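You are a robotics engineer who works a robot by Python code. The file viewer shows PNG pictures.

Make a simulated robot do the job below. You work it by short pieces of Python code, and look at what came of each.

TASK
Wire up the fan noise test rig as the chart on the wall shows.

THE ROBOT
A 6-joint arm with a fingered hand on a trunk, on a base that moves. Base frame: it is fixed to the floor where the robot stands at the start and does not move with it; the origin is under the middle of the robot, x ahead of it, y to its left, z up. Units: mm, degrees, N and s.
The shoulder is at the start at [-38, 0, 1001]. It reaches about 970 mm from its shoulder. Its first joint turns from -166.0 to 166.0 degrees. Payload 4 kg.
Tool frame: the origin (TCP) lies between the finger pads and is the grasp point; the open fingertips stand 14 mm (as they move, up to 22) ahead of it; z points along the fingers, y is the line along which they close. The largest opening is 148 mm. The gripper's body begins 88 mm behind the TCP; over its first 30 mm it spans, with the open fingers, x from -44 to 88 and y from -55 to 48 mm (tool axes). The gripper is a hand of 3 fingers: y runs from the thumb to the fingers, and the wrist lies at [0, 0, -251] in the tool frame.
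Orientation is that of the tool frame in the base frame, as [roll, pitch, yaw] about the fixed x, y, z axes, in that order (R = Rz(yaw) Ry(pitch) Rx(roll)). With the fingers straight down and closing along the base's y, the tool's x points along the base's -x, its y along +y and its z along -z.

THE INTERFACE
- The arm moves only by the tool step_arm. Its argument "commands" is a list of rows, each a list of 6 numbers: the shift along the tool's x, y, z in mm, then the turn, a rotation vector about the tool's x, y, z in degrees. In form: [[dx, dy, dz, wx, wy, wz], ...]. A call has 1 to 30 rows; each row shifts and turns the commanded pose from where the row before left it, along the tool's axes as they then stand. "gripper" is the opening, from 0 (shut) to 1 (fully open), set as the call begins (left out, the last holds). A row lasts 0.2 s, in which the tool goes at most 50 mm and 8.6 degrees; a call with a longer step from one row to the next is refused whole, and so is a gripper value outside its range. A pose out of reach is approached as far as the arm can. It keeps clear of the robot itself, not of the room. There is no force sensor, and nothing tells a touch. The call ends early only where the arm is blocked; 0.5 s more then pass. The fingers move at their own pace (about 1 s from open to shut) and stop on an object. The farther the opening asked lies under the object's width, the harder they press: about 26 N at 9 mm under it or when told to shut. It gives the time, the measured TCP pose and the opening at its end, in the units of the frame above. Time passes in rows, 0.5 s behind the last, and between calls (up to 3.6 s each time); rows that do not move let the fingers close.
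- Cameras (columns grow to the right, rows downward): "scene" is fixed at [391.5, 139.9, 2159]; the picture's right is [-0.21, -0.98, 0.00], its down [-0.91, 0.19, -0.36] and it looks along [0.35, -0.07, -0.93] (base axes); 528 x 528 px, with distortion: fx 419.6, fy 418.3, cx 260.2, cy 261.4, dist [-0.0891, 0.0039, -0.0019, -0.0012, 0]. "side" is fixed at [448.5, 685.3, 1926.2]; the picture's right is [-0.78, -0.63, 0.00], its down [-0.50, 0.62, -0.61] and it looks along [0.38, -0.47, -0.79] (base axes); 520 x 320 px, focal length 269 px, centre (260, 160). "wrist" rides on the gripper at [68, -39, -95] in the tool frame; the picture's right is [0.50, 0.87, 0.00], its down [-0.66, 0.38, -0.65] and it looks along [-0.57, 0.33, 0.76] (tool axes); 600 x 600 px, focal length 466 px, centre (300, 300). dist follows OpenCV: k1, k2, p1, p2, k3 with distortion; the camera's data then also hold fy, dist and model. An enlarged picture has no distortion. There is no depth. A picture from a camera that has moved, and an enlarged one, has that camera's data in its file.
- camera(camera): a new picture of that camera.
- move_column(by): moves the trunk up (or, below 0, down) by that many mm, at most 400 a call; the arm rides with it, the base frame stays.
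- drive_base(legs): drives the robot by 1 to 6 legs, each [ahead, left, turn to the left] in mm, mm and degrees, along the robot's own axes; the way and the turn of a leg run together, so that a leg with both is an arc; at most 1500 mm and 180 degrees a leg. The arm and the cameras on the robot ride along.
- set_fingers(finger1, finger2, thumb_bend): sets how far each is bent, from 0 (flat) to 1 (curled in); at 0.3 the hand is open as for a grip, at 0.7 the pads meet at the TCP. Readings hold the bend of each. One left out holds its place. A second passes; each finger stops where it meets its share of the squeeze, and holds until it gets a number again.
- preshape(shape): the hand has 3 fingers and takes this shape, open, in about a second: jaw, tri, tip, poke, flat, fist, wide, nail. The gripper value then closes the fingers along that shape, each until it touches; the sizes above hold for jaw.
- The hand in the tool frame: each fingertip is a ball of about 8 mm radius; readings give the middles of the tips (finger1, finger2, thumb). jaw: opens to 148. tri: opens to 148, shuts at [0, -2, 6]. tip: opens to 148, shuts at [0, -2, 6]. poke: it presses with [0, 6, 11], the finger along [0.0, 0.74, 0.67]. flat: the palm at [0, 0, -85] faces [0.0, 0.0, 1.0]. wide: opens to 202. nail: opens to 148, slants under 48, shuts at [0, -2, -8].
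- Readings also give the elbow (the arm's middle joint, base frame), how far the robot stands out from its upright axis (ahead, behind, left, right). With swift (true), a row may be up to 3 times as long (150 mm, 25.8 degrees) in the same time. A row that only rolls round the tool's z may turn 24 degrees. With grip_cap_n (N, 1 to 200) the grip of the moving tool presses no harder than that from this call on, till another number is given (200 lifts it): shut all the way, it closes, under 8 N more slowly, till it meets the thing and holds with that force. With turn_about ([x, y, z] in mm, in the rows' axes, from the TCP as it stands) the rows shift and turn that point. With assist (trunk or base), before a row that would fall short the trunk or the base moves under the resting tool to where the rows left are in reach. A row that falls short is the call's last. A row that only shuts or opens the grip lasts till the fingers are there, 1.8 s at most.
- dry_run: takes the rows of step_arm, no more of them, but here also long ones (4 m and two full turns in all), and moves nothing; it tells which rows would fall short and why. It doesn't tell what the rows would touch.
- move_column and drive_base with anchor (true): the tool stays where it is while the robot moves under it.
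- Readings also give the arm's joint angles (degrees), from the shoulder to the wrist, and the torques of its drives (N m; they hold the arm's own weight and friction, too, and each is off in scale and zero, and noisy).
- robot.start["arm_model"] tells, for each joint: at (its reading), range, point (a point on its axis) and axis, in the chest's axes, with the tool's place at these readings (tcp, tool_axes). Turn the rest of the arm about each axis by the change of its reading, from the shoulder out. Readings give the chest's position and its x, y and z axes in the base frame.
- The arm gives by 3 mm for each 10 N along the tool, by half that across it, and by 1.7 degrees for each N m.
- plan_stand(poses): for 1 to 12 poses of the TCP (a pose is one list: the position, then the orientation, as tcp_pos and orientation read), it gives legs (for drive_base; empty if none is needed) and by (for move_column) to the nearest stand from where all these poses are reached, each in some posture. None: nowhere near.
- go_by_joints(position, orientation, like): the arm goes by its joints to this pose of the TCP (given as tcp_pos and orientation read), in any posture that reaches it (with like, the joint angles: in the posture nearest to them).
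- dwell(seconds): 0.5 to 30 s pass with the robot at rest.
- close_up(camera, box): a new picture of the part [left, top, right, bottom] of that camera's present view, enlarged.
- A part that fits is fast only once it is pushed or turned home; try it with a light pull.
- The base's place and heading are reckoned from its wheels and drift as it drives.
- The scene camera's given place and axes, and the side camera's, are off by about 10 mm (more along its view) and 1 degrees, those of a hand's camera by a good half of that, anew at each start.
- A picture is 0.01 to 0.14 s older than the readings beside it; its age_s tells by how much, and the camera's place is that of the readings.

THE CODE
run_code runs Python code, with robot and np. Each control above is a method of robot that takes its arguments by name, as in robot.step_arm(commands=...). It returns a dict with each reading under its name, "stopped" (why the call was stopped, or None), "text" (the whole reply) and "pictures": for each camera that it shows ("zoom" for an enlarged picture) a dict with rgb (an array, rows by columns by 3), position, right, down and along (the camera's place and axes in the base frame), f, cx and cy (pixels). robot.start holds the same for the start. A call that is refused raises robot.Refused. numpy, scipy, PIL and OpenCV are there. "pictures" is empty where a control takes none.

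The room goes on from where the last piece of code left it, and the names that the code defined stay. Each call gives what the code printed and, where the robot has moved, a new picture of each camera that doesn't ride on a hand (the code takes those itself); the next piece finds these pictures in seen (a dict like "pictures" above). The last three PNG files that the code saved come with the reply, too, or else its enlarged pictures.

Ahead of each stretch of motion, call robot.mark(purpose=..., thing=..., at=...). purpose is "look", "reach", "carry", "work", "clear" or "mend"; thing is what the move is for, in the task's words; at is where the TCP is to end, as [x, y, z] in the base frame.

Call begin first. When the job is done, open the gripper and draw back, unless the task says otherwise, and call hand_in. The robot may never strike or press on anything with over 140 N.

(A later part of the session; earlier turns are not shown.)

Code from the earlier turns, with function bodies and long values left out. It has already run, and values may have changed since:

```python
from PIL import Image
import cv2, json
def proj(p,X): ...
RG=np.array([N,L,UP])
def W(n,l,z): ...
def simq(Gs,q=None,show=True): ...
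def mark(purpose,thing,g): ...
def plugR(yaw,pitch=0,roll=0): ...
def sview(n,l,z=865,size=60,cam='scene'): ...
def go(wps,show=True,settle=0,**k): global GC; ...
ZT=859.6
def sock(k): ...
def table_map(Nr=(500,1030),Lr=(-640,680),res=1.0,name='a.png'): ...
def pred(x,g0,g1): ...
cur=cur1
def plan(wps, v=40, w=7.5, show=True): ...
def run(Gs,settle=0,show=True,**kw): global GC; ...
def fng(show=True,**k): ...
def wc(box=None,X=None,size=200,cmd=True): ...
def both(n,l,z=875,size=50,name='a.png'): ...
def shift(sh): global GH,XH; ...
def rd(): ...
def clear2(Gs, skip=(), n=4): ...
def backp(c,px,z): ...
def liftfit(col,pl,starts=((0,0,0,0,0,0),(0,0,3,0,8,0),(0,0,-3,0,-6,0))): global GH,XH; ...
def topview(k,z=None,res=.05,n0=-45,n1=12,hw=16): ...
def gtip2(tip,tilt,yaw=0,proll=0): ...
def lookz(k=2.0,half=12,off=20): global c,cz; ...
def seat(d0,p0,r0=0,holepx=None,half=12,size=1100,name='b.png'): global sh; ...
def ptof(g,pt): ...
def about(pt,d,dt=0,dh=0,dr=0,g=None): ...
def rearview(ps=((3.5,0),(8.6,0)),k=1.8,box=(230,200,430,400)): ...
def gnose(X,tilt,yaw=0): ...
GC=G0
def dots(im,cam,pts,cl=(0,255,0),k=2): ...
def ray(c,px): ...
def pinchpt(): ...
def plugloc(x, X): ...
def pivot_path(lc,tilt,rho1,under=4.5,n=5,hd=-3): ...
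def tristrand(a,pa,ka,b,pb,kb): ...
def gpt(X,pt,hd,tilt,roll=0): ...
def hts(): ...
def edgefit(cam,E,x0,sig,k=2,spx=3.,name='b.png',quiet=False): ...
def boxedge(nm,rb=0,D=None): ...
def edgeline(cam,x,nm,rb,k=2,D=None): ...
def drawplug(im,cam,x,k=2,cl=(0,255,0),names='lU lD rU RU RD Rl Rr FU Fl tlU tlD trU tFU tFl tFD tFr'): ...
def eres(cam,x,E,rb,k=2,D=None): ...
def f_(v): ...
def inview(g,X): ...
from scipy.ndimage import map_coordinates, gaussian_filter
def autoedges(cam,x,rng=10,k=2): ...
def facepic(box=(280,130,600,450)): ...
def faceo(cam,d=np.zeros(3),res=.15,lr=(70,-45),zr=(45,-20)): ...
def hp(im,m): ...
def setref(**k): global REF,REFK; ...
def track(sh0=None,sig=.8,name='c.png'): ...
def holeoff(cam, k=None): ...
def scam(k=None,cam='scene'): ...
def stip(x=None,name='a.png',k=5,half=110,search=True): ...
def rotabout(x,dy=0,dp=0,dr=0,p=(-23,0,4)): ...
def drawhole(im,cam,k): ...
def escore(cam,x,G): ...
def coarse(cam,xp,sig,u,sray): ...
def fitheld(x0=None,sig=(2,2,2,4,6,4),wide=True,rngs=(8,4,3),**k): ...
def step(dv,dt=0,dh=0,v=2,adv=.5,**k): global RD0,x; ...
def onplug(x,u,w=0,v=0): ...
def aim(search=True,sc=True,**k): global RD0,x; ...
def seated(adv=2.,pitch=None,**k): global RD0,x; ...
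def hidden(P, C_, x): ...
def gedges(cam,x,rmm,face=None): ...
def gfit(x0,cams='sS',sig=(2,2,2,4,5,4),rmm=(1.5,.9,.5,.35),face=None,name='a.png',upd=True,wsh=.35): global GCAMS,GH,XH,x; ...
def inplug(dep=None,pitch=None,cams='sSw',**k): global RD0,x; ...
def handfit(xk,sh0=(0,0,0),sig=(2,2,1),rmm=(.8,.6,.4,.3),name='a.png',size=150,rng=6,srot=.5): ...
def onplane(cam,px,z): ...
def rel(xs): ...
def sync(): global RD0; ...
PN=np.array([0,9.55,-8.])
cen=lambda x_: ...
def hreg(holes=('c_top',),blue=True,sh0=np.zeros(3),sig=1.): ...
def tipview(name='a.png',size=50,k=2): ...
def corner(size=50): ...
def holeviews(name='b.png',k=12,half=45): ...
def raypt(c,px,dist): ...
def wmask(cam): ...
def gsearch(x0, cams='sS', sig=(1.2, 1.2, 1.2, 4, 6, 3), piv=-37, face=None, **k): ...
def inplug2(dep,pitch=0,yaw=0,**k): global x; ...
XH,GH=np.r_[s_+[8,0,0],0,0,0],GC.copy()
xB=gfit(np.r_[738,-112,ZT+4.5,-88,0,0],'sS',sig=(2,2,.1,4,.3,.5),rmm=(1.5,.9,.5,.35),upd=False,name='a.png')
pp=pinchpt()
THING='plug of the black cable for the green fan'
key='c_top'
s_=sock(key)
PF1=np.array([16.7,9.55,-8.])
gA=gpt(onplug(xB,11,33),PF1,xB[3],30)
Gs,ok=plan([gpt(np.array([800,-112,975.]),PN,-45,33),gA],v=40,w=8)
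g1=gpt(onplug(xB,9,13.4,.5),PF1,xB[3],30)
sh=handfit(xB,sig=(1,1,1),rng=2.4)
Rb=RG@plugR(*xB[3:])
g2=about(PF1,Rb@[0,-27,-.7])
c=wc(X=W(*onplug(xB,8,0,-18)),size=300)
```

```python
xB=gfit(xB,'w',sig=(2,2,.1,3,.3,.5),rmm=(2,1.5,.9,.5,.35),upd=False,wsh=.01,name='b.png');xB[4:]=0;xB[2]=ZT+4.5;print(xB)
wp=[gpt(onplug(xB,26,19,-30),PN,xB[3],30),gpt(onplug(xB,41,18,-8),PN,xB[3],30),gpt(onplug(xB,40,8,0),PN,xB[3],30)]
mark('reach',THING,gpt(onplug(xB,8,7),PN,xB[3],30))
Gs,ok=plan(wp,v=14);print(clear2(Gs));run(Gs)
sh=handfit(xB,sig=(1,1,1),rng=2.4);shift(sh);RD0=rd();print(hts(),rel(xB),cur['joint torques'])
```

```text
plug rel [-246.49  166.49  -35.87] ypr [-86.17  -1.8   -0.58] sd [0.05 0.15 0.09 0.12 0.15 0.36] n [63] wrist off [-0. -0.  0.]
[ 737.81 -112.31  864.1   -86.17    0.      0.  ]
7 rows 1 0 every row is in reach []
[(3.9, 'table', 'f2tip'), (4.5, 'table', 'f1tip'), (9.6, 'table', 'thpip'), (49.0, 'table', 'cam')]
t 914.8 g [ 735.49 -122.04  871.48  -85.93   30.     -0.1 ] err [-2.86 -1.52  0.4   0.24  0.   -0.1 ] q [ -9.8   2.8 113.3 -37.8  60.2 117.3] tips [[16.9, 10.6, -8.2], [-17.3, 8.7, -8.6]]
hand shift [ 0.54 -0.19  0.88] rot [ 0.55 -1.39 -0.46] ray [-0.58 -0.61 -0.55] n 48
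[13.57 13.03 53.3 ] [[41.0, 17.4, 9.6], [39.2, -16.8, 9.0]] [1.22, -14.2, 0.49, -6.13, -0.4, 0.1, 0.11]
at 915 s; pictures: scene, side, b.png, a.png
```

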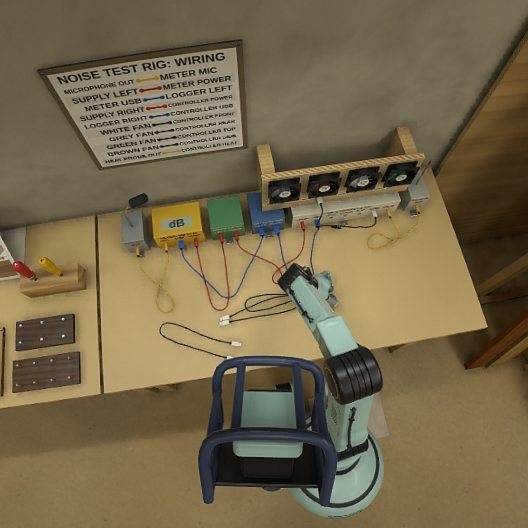

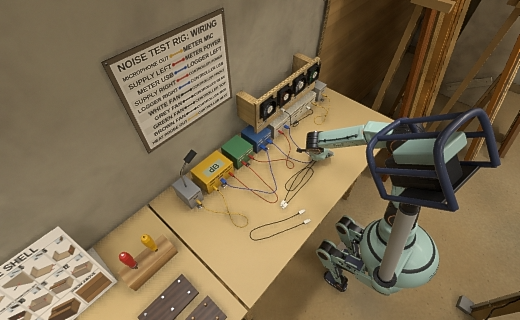

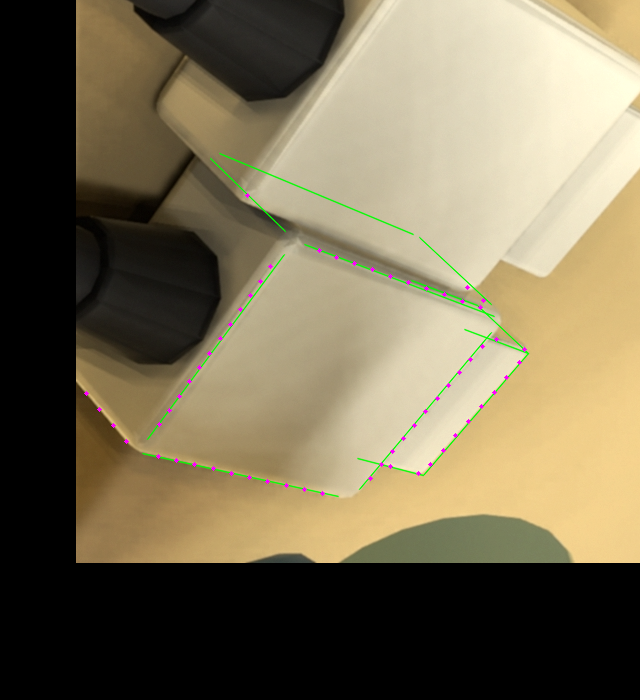

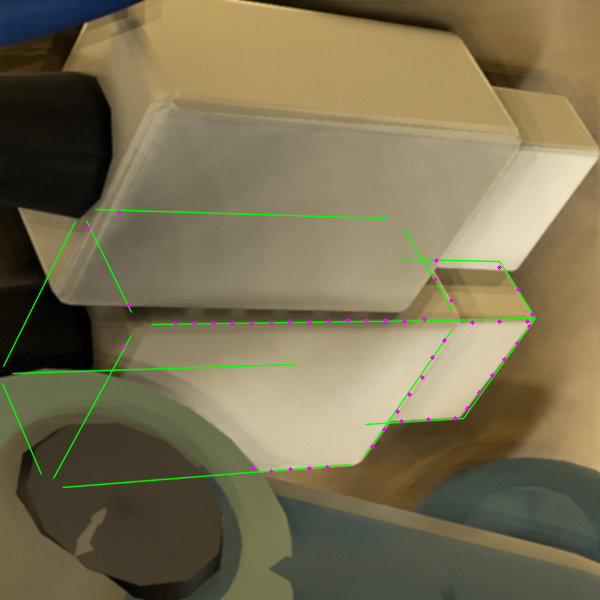

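```python
wp=[gpt(onplug(xB,38,7.4,.3),PN,xB[3],27.5),gpt(onplug(xB,25,7.3,.3),PN,xB[3],28),gpt(onplug(xB,7.5,7.2,.2),PN,xB[3],30)]
Gs,ok=plan(wp,v=5,w=3);print(clear2(Gs));run(Gs)
print(hts(),cur['joint torques'])
c=wc(X=W(*onplug(xB,0,0,6)),size=300);Image.fromarray(np.clip(c['rgb']*1.2,0,255).astype(np.uint8)).resize((900,900)).save('b.png')
sh=handfit(xB,sig=(1,1,1),rng=2.4)
```

```text
9 rows 1 0 every row is in reach []
[(3.1, 'table', 'f2tip'), (3.7, 'table', 'f1tip'), (8.8, 'table', 'thpip'), (48.2, 'table', 'cam')]
t 917.1 g [731.72 -89.   869.18 -85.93  30.    -0.1 ] err [-4.67 -0.92 -1.1   0.24  0.   -0.1 ] q [-14.7   3.6 112.7 -37.5  62.6 121.4] tips [[15.9, 9.8, -7.8], [-17.3, 8.7, -8.6]]
[10.53 10.73 47.13] [1.33, -13.8, 0.32, -6.11, -0.3, 0.12, 0.06]
hand shift [ 0.98 -0.08 -0.81] rot [ 0.22 -0.07 -0.12] ray [-0.47 -0.76 -0.45] n 33
at 917 s; pictures: scene, side, b.png, a.png
```

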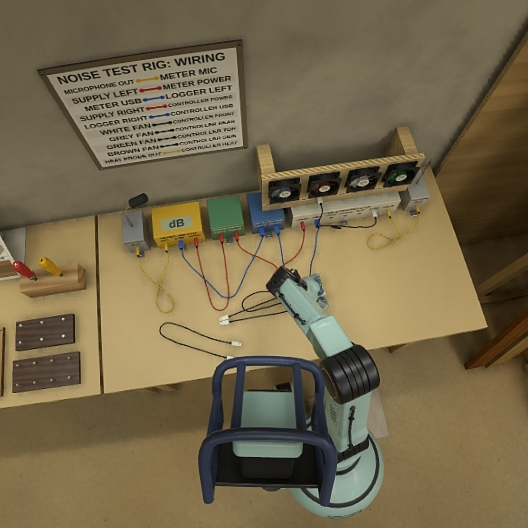

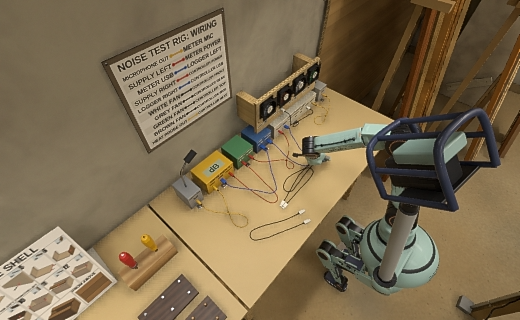

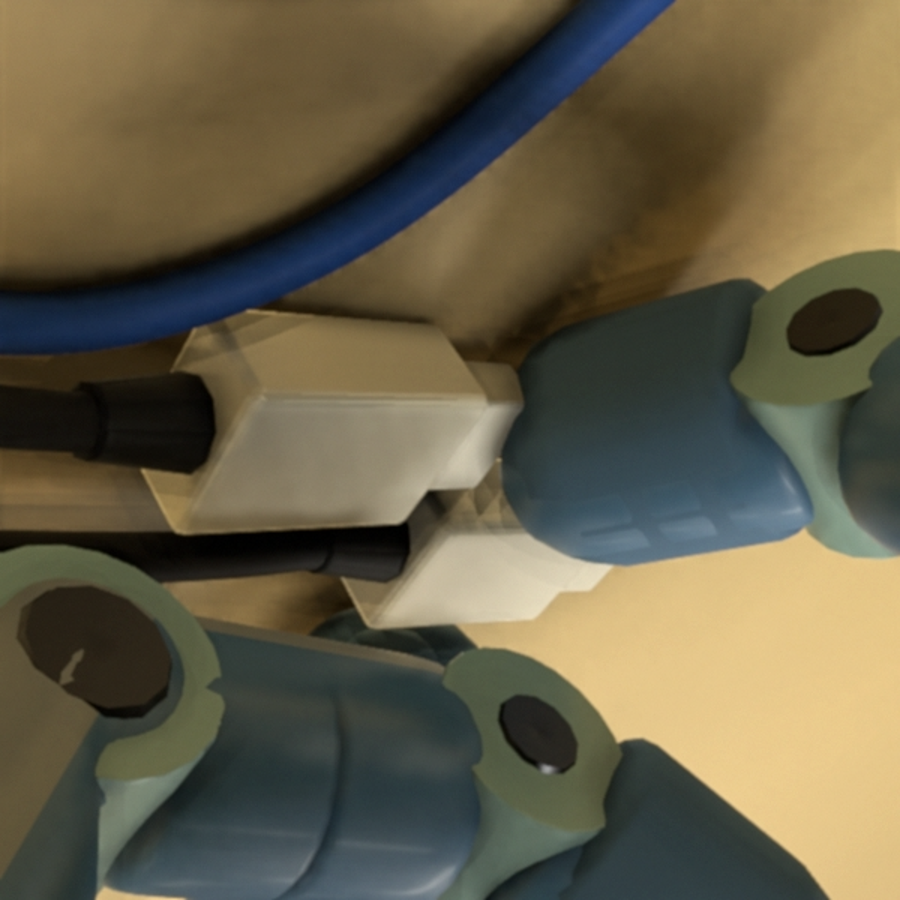

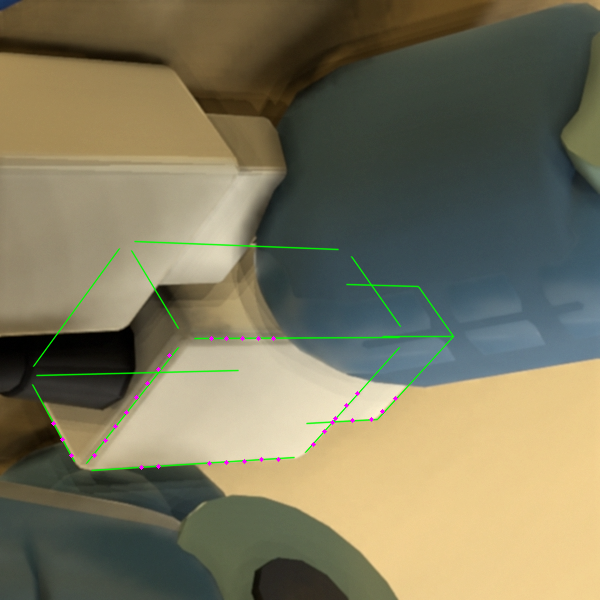

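```python
shift(sh);RD0=rd();print(rel(xB))
go([about(PN,Rb@[0,-.6,.9])],cmd=True,v=3,grip_cap_n=8);print(hts())
fng(a=1,b=1);print(hts(),rel(xB),cur['joint torques'])
x0=xB.copy();x0[:3]+=Rb@[-3,0,0]
x=gfit(x0,'w',sig=(1.5,1.5,.5,3,3,3),rmm=(2,1.5,1.2,.9,.5,.35),wsh=.3);print(x,rel(x))
```

```text
[[8.0, 17.1, 6.3], [6.6, -16.1, 6.5]]
t 917.8 g [730.49 -90.78 869.87 -85.93  29.9    0.  ] err [-6.27 -2.58 -0.49  0.24 -0.1   0.  ] q [-14.5   3.4 112.9 -37.5  62.6 121.3] tips [[16.9, 10.1, -8.4], [-17.3, 8.7, -8.6]]
[11.92 11.39 50.63]
t 919.0 bend [0.71, 0.72, 1.0] [[14.5, 7.0, -8.1], [-13.3, 6.2, -9.0], [0.5, 26.3, -41.3]] w 27.3
[10.19 10.62 48.62] [[5.4, 15.1, 6.1], [4.2, -12.7, 6.5]] [1.2, -14.0, 0.38, -5.8, -0.3, 0.07, 0.07]
plug rel [-246.26  171.25  -35.48] ypr [-86.55  -2.01   1.83] sd [0.4  0.5  0.37 0.41 0.25 0.48] n [31] wrist off [0.02 0.05 0.13]
[ 738.03 -107.55  864.03  -86.55   -2.01    1.83] [[9.8, 14.6, 5.0], [8.9, -13.2, 6.2]]
at 919 s; pictures: scene, side, a.png
```

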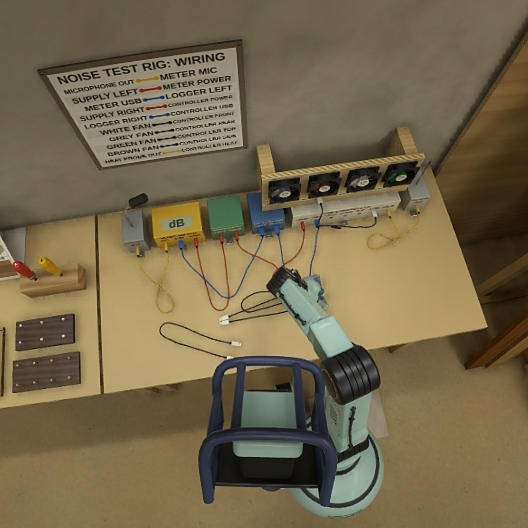

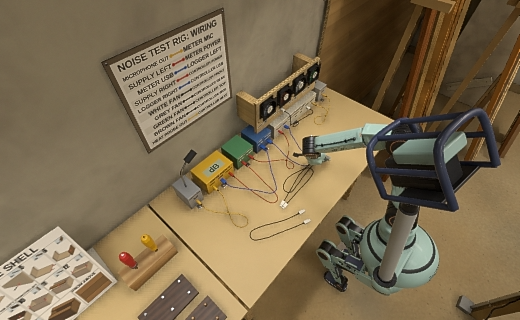

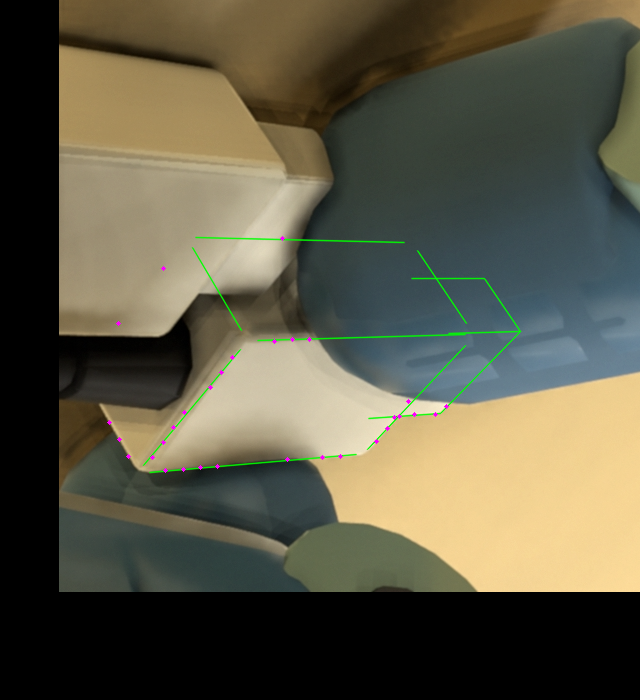

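```python
pp=pinchpt();mark('carry',THING,gpt(s_+[-30,0,7],pp,0,32))
go([about(pp,Rb@[2,-.5,5.]),about(pp,Rb@[14,0,26.],dh=6)],cmd=True,v=10,w=4);print(hts(),cur['joint torques'])
x=gfit(pred(XH,GH,GC),'w',sig=(1.5,1.5,1.5,3,4,3),rmm=(2,1.5,1.2,.9,.5,.35),wsh=.01,name='b.png');print(x,rel(x))
t=table_map(Nr=(640,1040),Lr=(-520,260),res=.5,name='a.png')
both(930,-230,880,70,'c.png')
```

```text
t 920.1 g [ 732.37 -102.02  896.36  -80.33   29.7    -0.1 ] err [-5.51  0.2   0.   -0.16 -0.3  -0.1 ] q [-12.9  -0.7 113.5 -37.8  61.9 113.4] tips [[14.5, 7.0, -8.1], [-13.3, 5.3, -9.8]]
[36.58 37.26 75.67] [0.95, -12.9, 0.52, -6.46, -0.52, 0.21, 0.17]
plug rel [-242.59  158.54   -8.9 ] ypr [-80.67  -1.61   1.43] sd [0.19 0.29 0.19 0.31 0.23 0.59] n [36] wrist off [0. 0. 0.]
[ 741.71 -120.26  890.61  -80.67   -1.61    1.43] [[10.8, 13.8, 4.7], [8.7, -14.0, 6.0]]
at 920 s; pictures: scene, side, b.png, a.png, c.png
```

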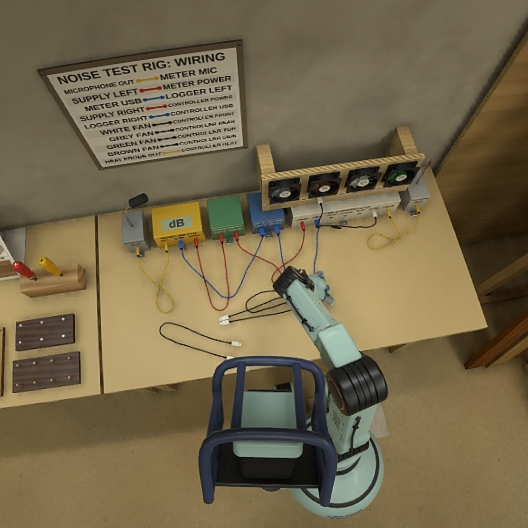

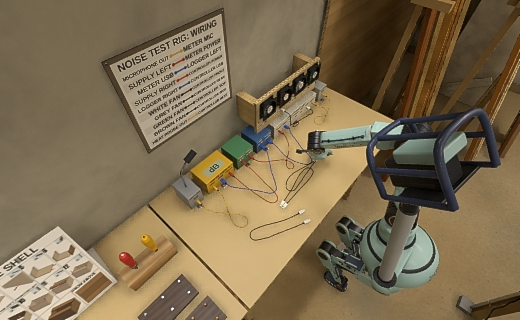

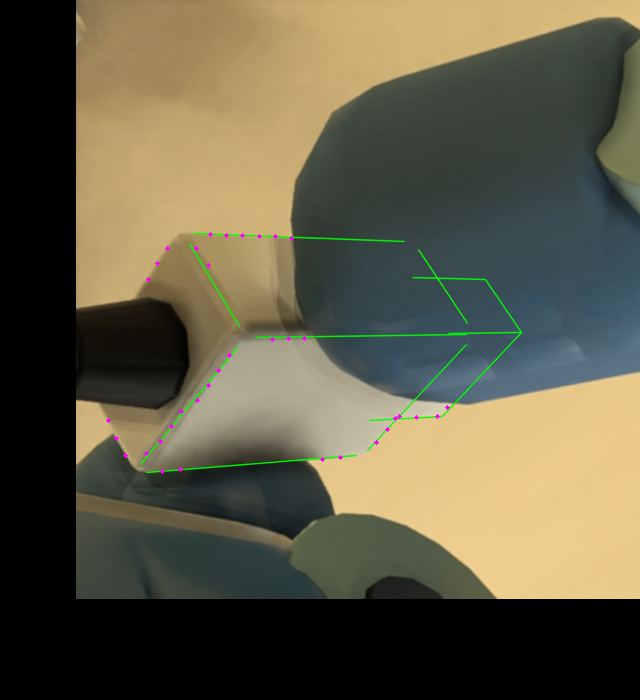

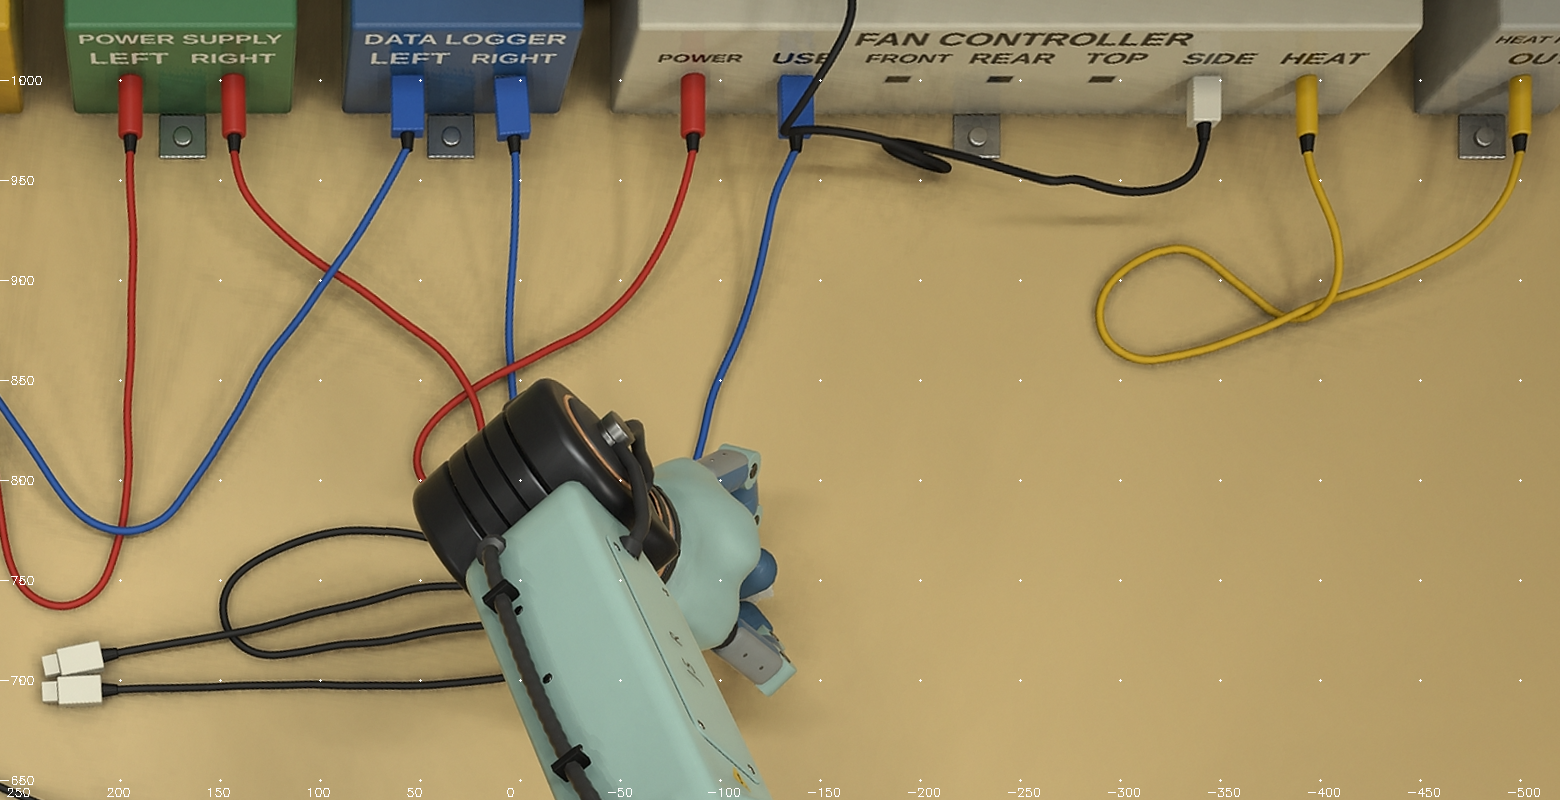

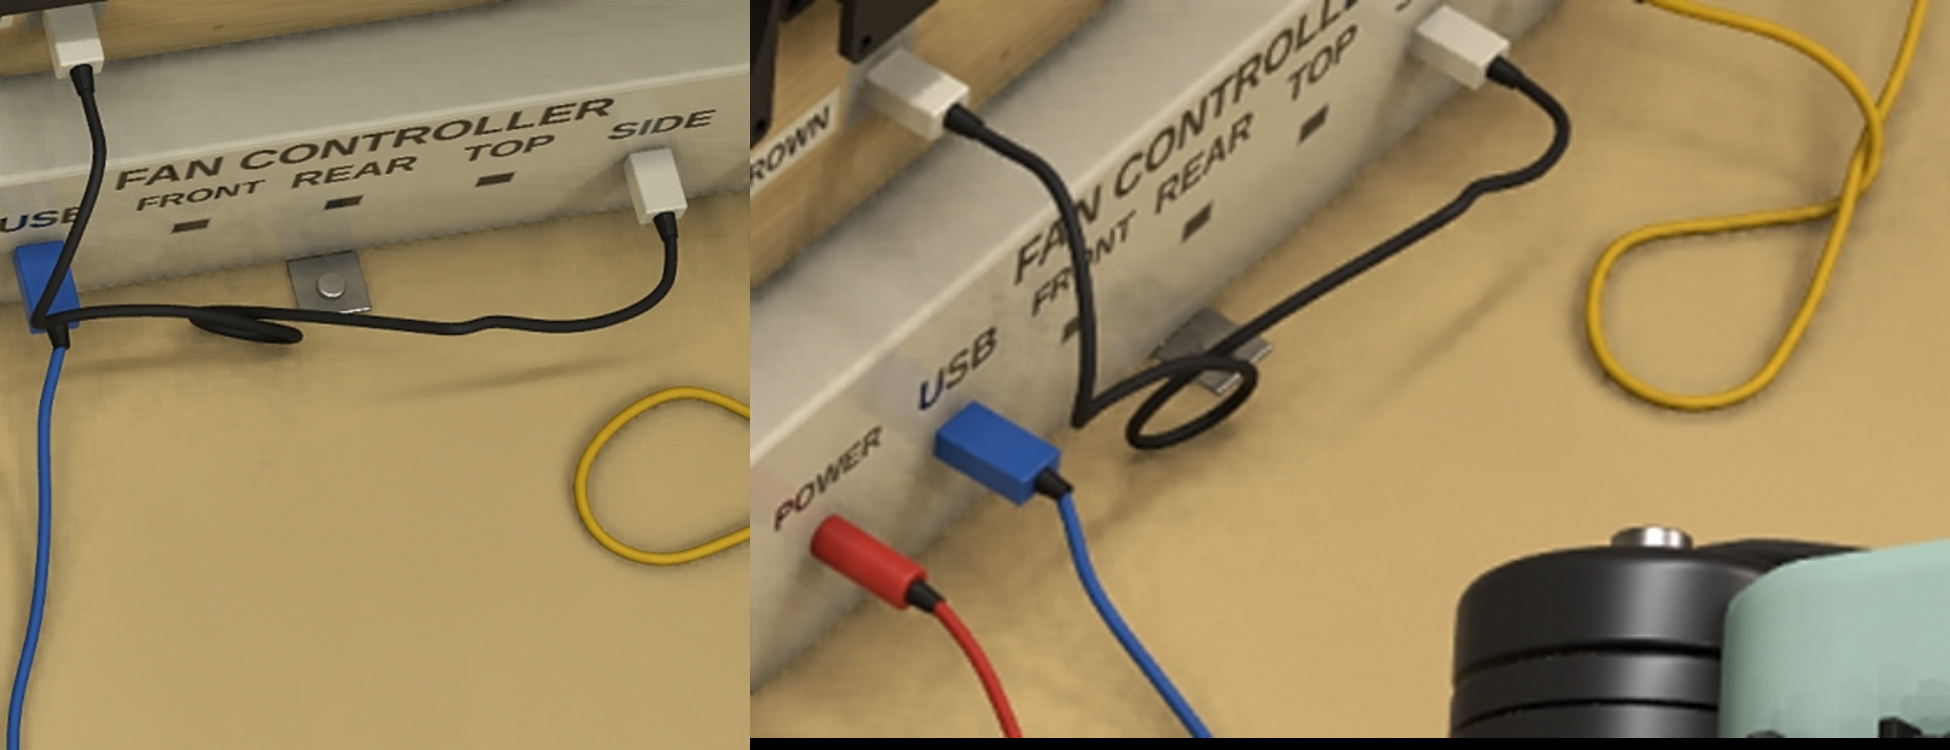

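```python
def cordcloud(ctr,size=70,Nr=(890,985),Lr=(-345,-110),Zr=(861,995),res=1.5,thr=48):
    cs=[sview(*ctr,size),sview(*ctr,int(size*.8),'side')]
    nn,ll,zz=np.meshgrid(np.arange(*Nr,res),np.arange(*Lr,res),np.arange(*Zr,res),indexing='ij');X=np.stack([nn,ll,zz],-1).reshape(-1,3);ok=np.ones(len(X),bool)
    for c_ in cs:
        g_=gaussian_filter(c_['rgb'].astype(float),(.6,.6,0));m=(g_.max(2)<thr)&(g_[...,0]<g_[...,2]*1.55);uv=proj(c_,X@RG).round().astype(int);H_,W_=m.shape
        ins=(uv[:,0]>=0)&(uv[:,0]<W_)&(uv[:,1]>=0)&(uv[:,1]<H_);ok&=ins;ok[ins]&=m[uv[ins,1],uv[ins,0]]
    return X[ok]
def cloudpic(X,Nr=(890,985),Lr=(-345,-110),Zr=(855,995),k=5,name='a.png',extra=()):
    top=np.full((int((Nr[1]-Nr[0])*k),int((Lr[1]-Lr[0])*k),3),255,np.uint8);fr=np.full((int((Zr[1]-Zr[0])*k),top.shape[1],3),255,np.uint8)
    f1=lambda p:(int((Lr[1]-p[1])*k),int((Nr[1]-p[0])*k));f2=lambda p:(int((Lr[1]-p[1])*k),int((Zr[1]-p[2])*k))
    for v in range(int(Nr[0]//10*10),int(Nr[1]),10): cv2.line(top,f1((v,Lr[0])),f1((v,Lr[1])),(225,225,225));cv2.putText(top,str(v),f1((v,Lr[1])),0,.4,(0,0,0))
    for v in range(int(Zr[0]//10*10),int(Zr[1]),10): cv2.line(fr,f2((0,Lr[0],v)),f2((0,Lr[1],v)),(225,225,225));cv2.putText(fr,str(v),f2((0,Lr[1],v)),0,.4,(0,0,0))
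    for kk in ('c_usb','c_front','c_rear','c_top','c_side','f_white','f_brown','f_green'): cv2.circle(fr,f2(sock(kk)),14,(255,0,0),1);cv2.line(top,f1(sock(kk)),f1(sock(kk)-[37,0,0]),(255,0,0))
    for p in X:
        cv2.circle(top,f1(p),3,tuple(int(v) for v in cv2.applyColorMap(np.uint8([[np.clip((p[2]-860)*3,0,255)]]),cv2.COLORMAP_JET)[0,0,::-1]),-1);cv2.circle(fr,f2(p),3,tuple(int(v) for v in cv2.applyColorMap(np.uint8([[np.clip((p[0]-900)*3,0,255)]]),cv2.COLORMAP_JET)[0,0,::-1]),-1)
    Image.fromarray(np.vstack([top,fr])).save(name)
X=cordcloud((940,-230,890));print(len(X));cloudpic(X)
```

```text
4322
at 920 s; pictures: a.png
```

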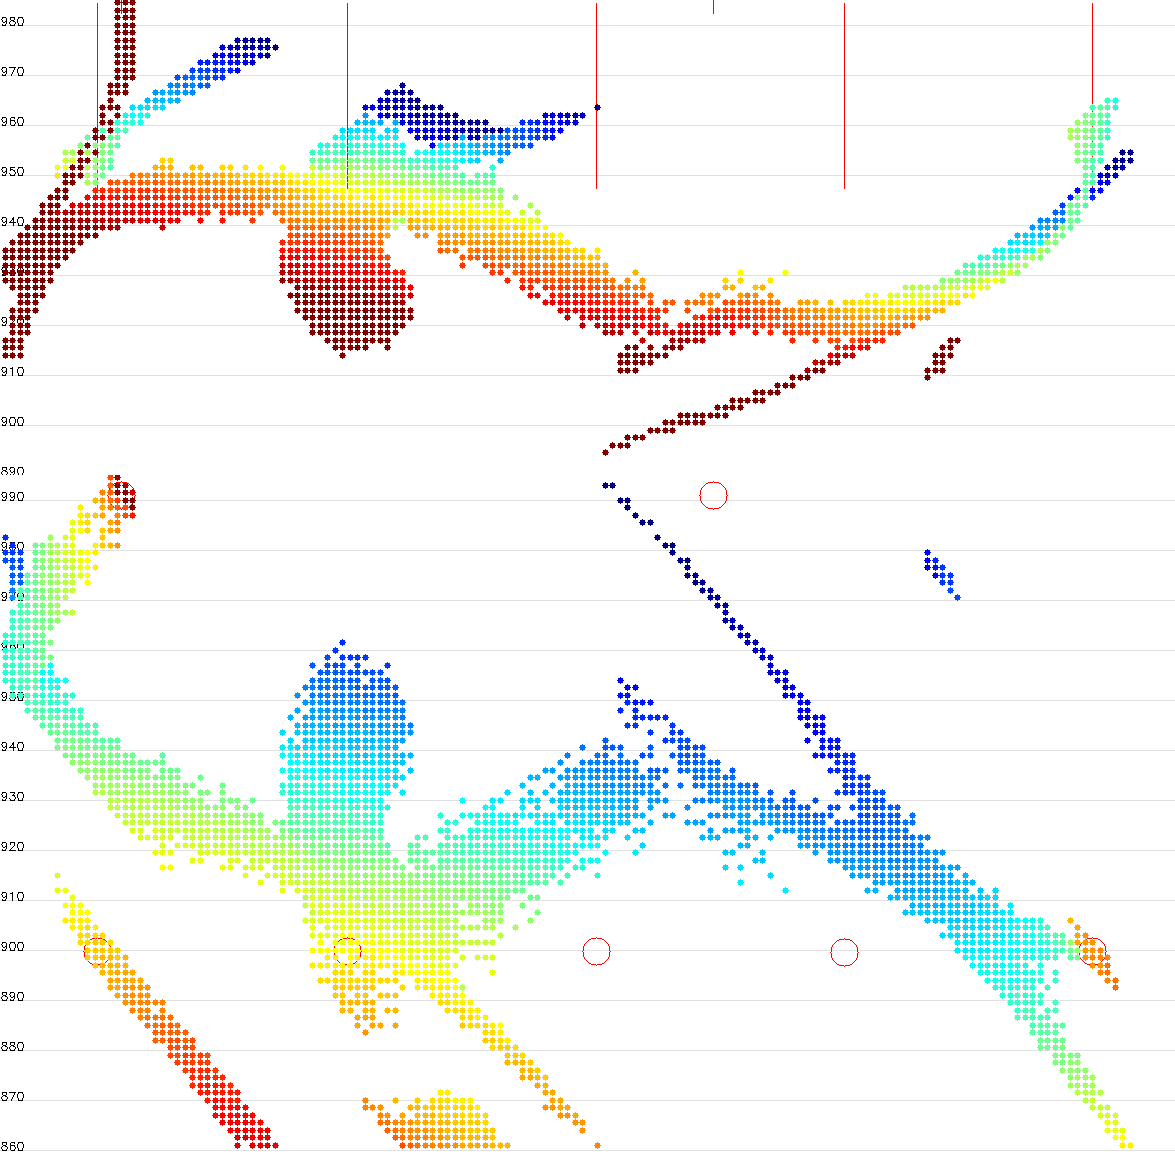

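```python
RD0=rd()
wp=[gtip2(np.array([790,-215,935.]),30,-48),gtip2(np.array([895,-272,968.]),31,-8),gtip2(np.array([968,-279,950.]),32,0),gtip2(s_+[-8,0,2],32,0)]
mark('carry',THING,wp[-1])
Gs,ok=plan(wp,v=26,w=7);simq(Gs);print(clear2(Gs),wp[-1],clear2([gtip2(s_+[5,0,0],32,0)]))
if ok: run(Gs)
sync();xp=pred(XH,GH,GC);print(xp[:3]-s_,xp[3:])
x=gfit(xp,'w',sig=(1,1,1,3,5,3),rmm=(2,1.5,1.2,.9,.5,.35),wsh=.01,face=s_[0]);print(rel(x))
def wfull(name='b.png'):
    c=wc(box=[0,0,600,600]);im=np.clip(c['rgb']*1.3,0,255).astype(np.uint8);k=2;im=cv2.resize(im,None,fx=k,fy=k,interpolation=cv2.INTER_CUBIC)
    for kk in ('c_front','c_rear','c_top','f_white','f_green','f_grey'):
        if (W(*sock(kk))-c['position'])@c['along']<30: continue
        poly=proj(c,np.array([W(*(sock(kk)+[0,a*5.5,b*3])) for a,b in ((1,1),(-1,1),(-1,-1),(1,-1))]))*k+.5;cv2.polylines(im,[poly.round().astype(np.int32)],True,(255,0,0),1,cv2.LINE_AA)
    Image.fromarray(im).save(name)
wfull();both(*onplug(xp,0),40,'c.png')
```

```text
18 rows 1 0 every row is in reach []
n 18 end q [ 25.  21.  81.  27.  39. -41.] min [-11.  -7.  78. -38.  35. -41.] max [ 27.  21. 115.  27.  60. 109.] step [ 4.  4.  5. 10.  4. 16.] err 0.0
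[(7.6, 'c_side', 'f2dip'), (12.7, 'device', 'f1dip'), (13.5, 'device', 'f2dip'), (15.9, 'device', 'thtip')] [ 957.67 -279.52  906.63    0.49   32.     -1.45] [(-0.3, 'device', 'f1dip'), (0.5, 'device', 'f2dip'), (2.9, 'device', 'thtip'), (6.1, 'c_side', 'f2dip')]
t 924.1 g [ 951.46 -281.92  905.35    0.57   31.8    -1.6 ] err [-6.21 -2.39 -1.28  0.07 -0.2  -0.15] q [ 25.1  20.   81.9  27.   38.7 -41.3] tips [[14.5, 7.0, -8.1], [-13.3, 5.3, -9.8]]
[-8.7  -2.59  0.71] [ 0.   0.4 -0. ]
plug rel [-8.64 -3.41  1.52] ypr [-2.63  5.35 -0.65] sd [0.22 0.18 0.14 0.24 0.21 0.55] n [36] wrist off [ 0. -0. -0.]
[[10.5, 13.6, 5.8], [9.8, -14.3, 6.8]]
at 924 s; pictures: scene, side, a.png, b.png, c.png
```

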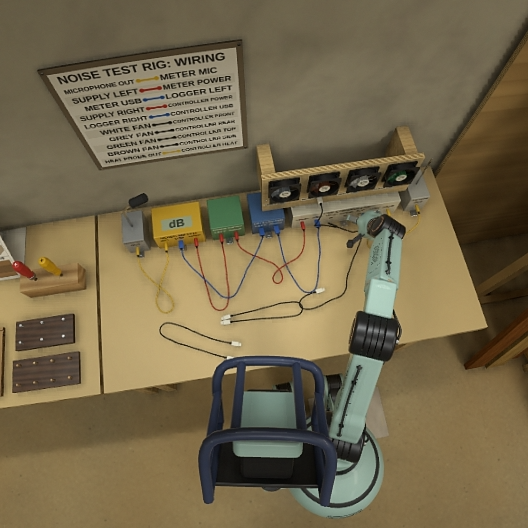

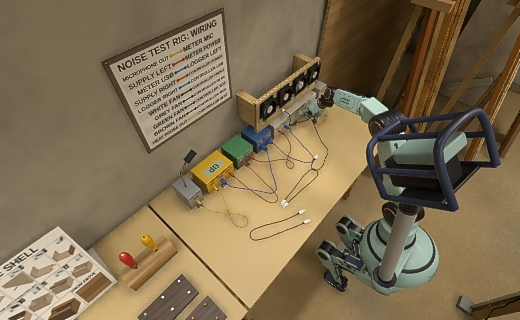

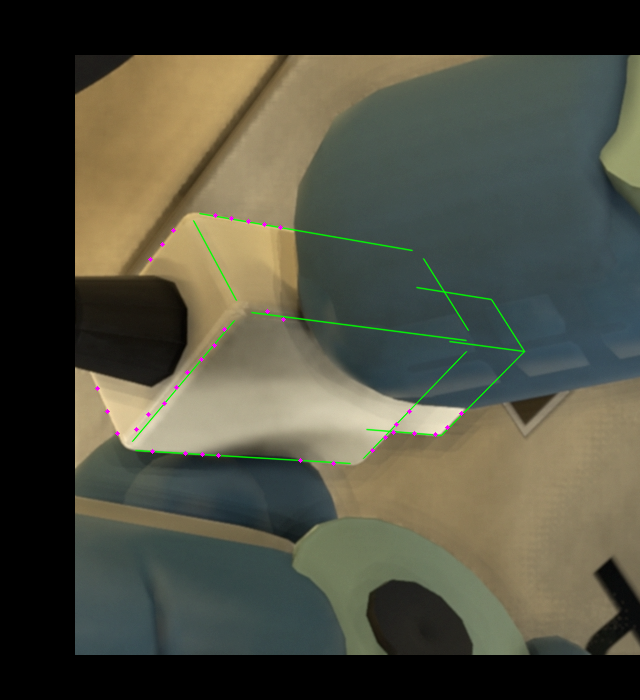

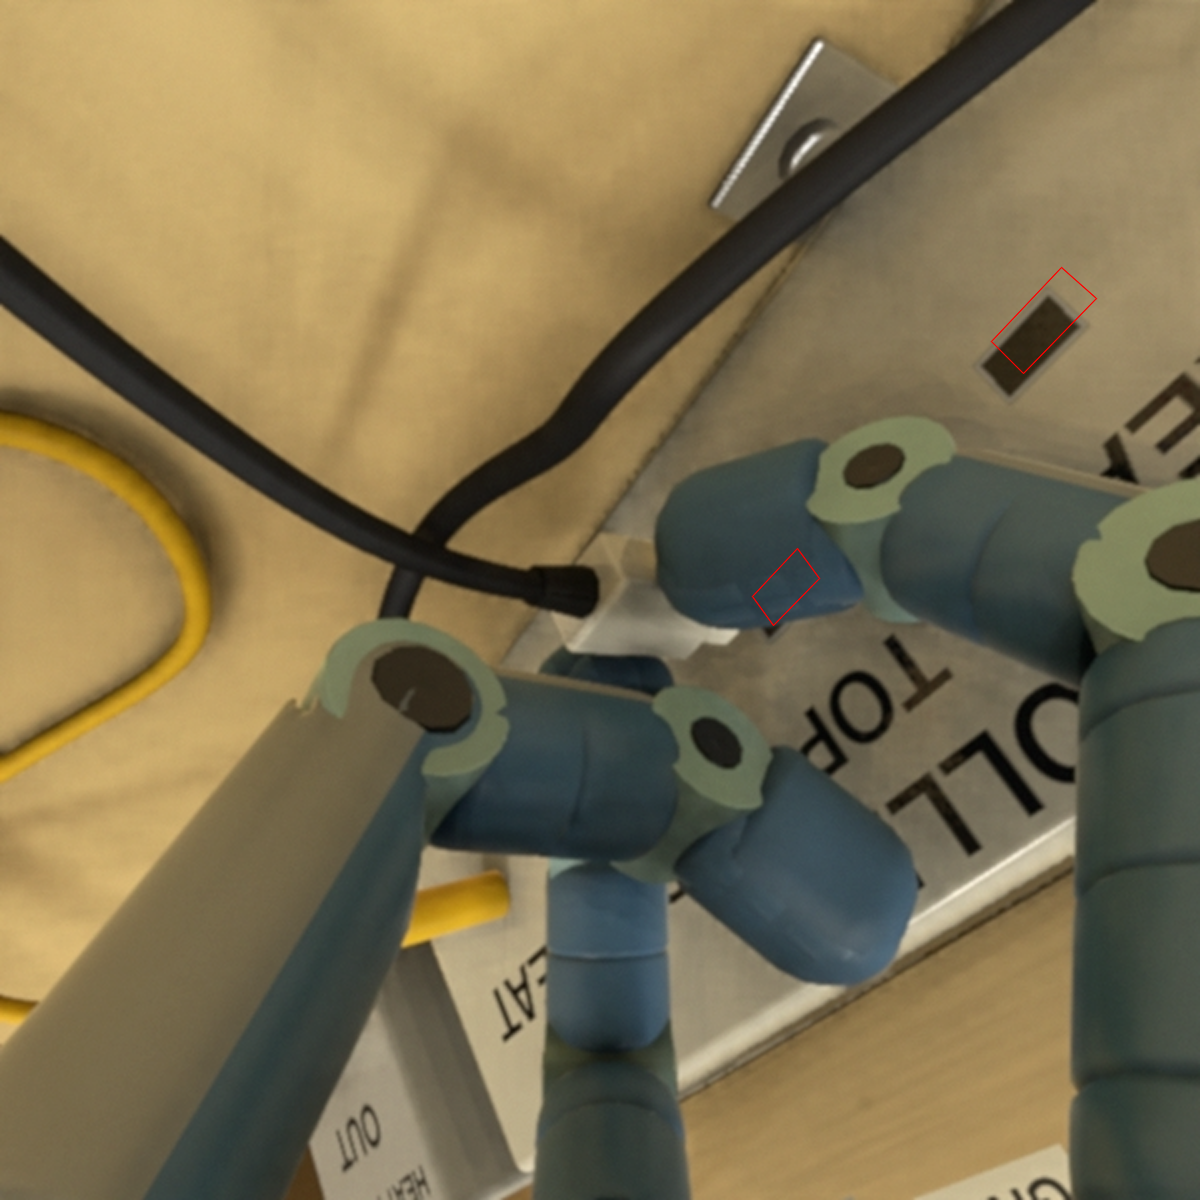

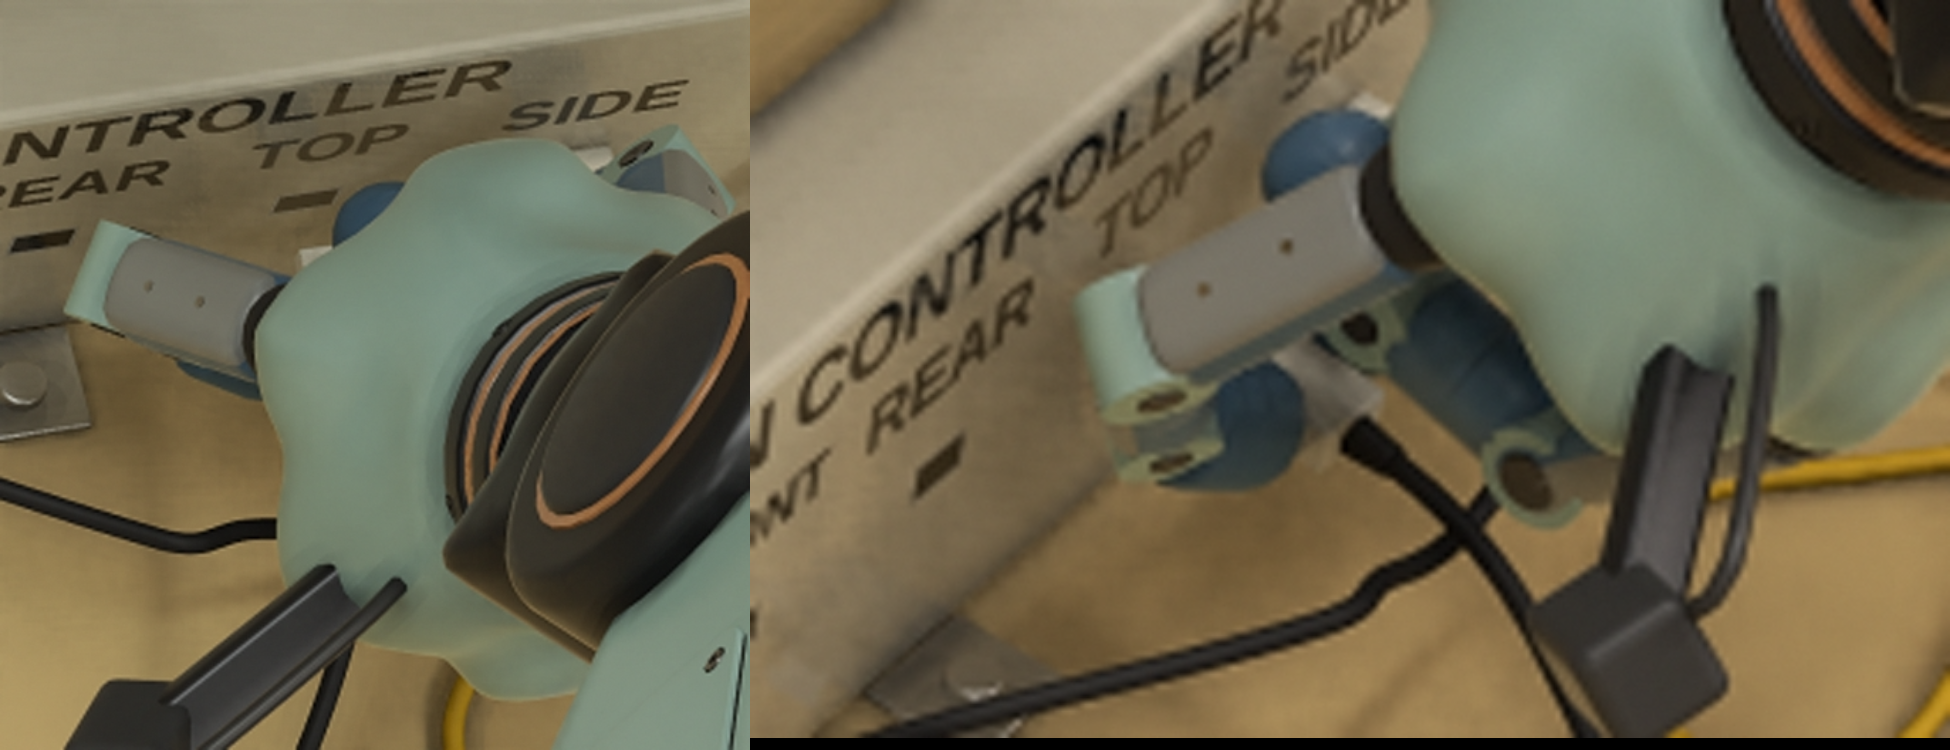

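```python
import inspect
wfull('b.png');holeviews('c.png')
```

```text
at 924 s; pictures: b.png, c.png
```

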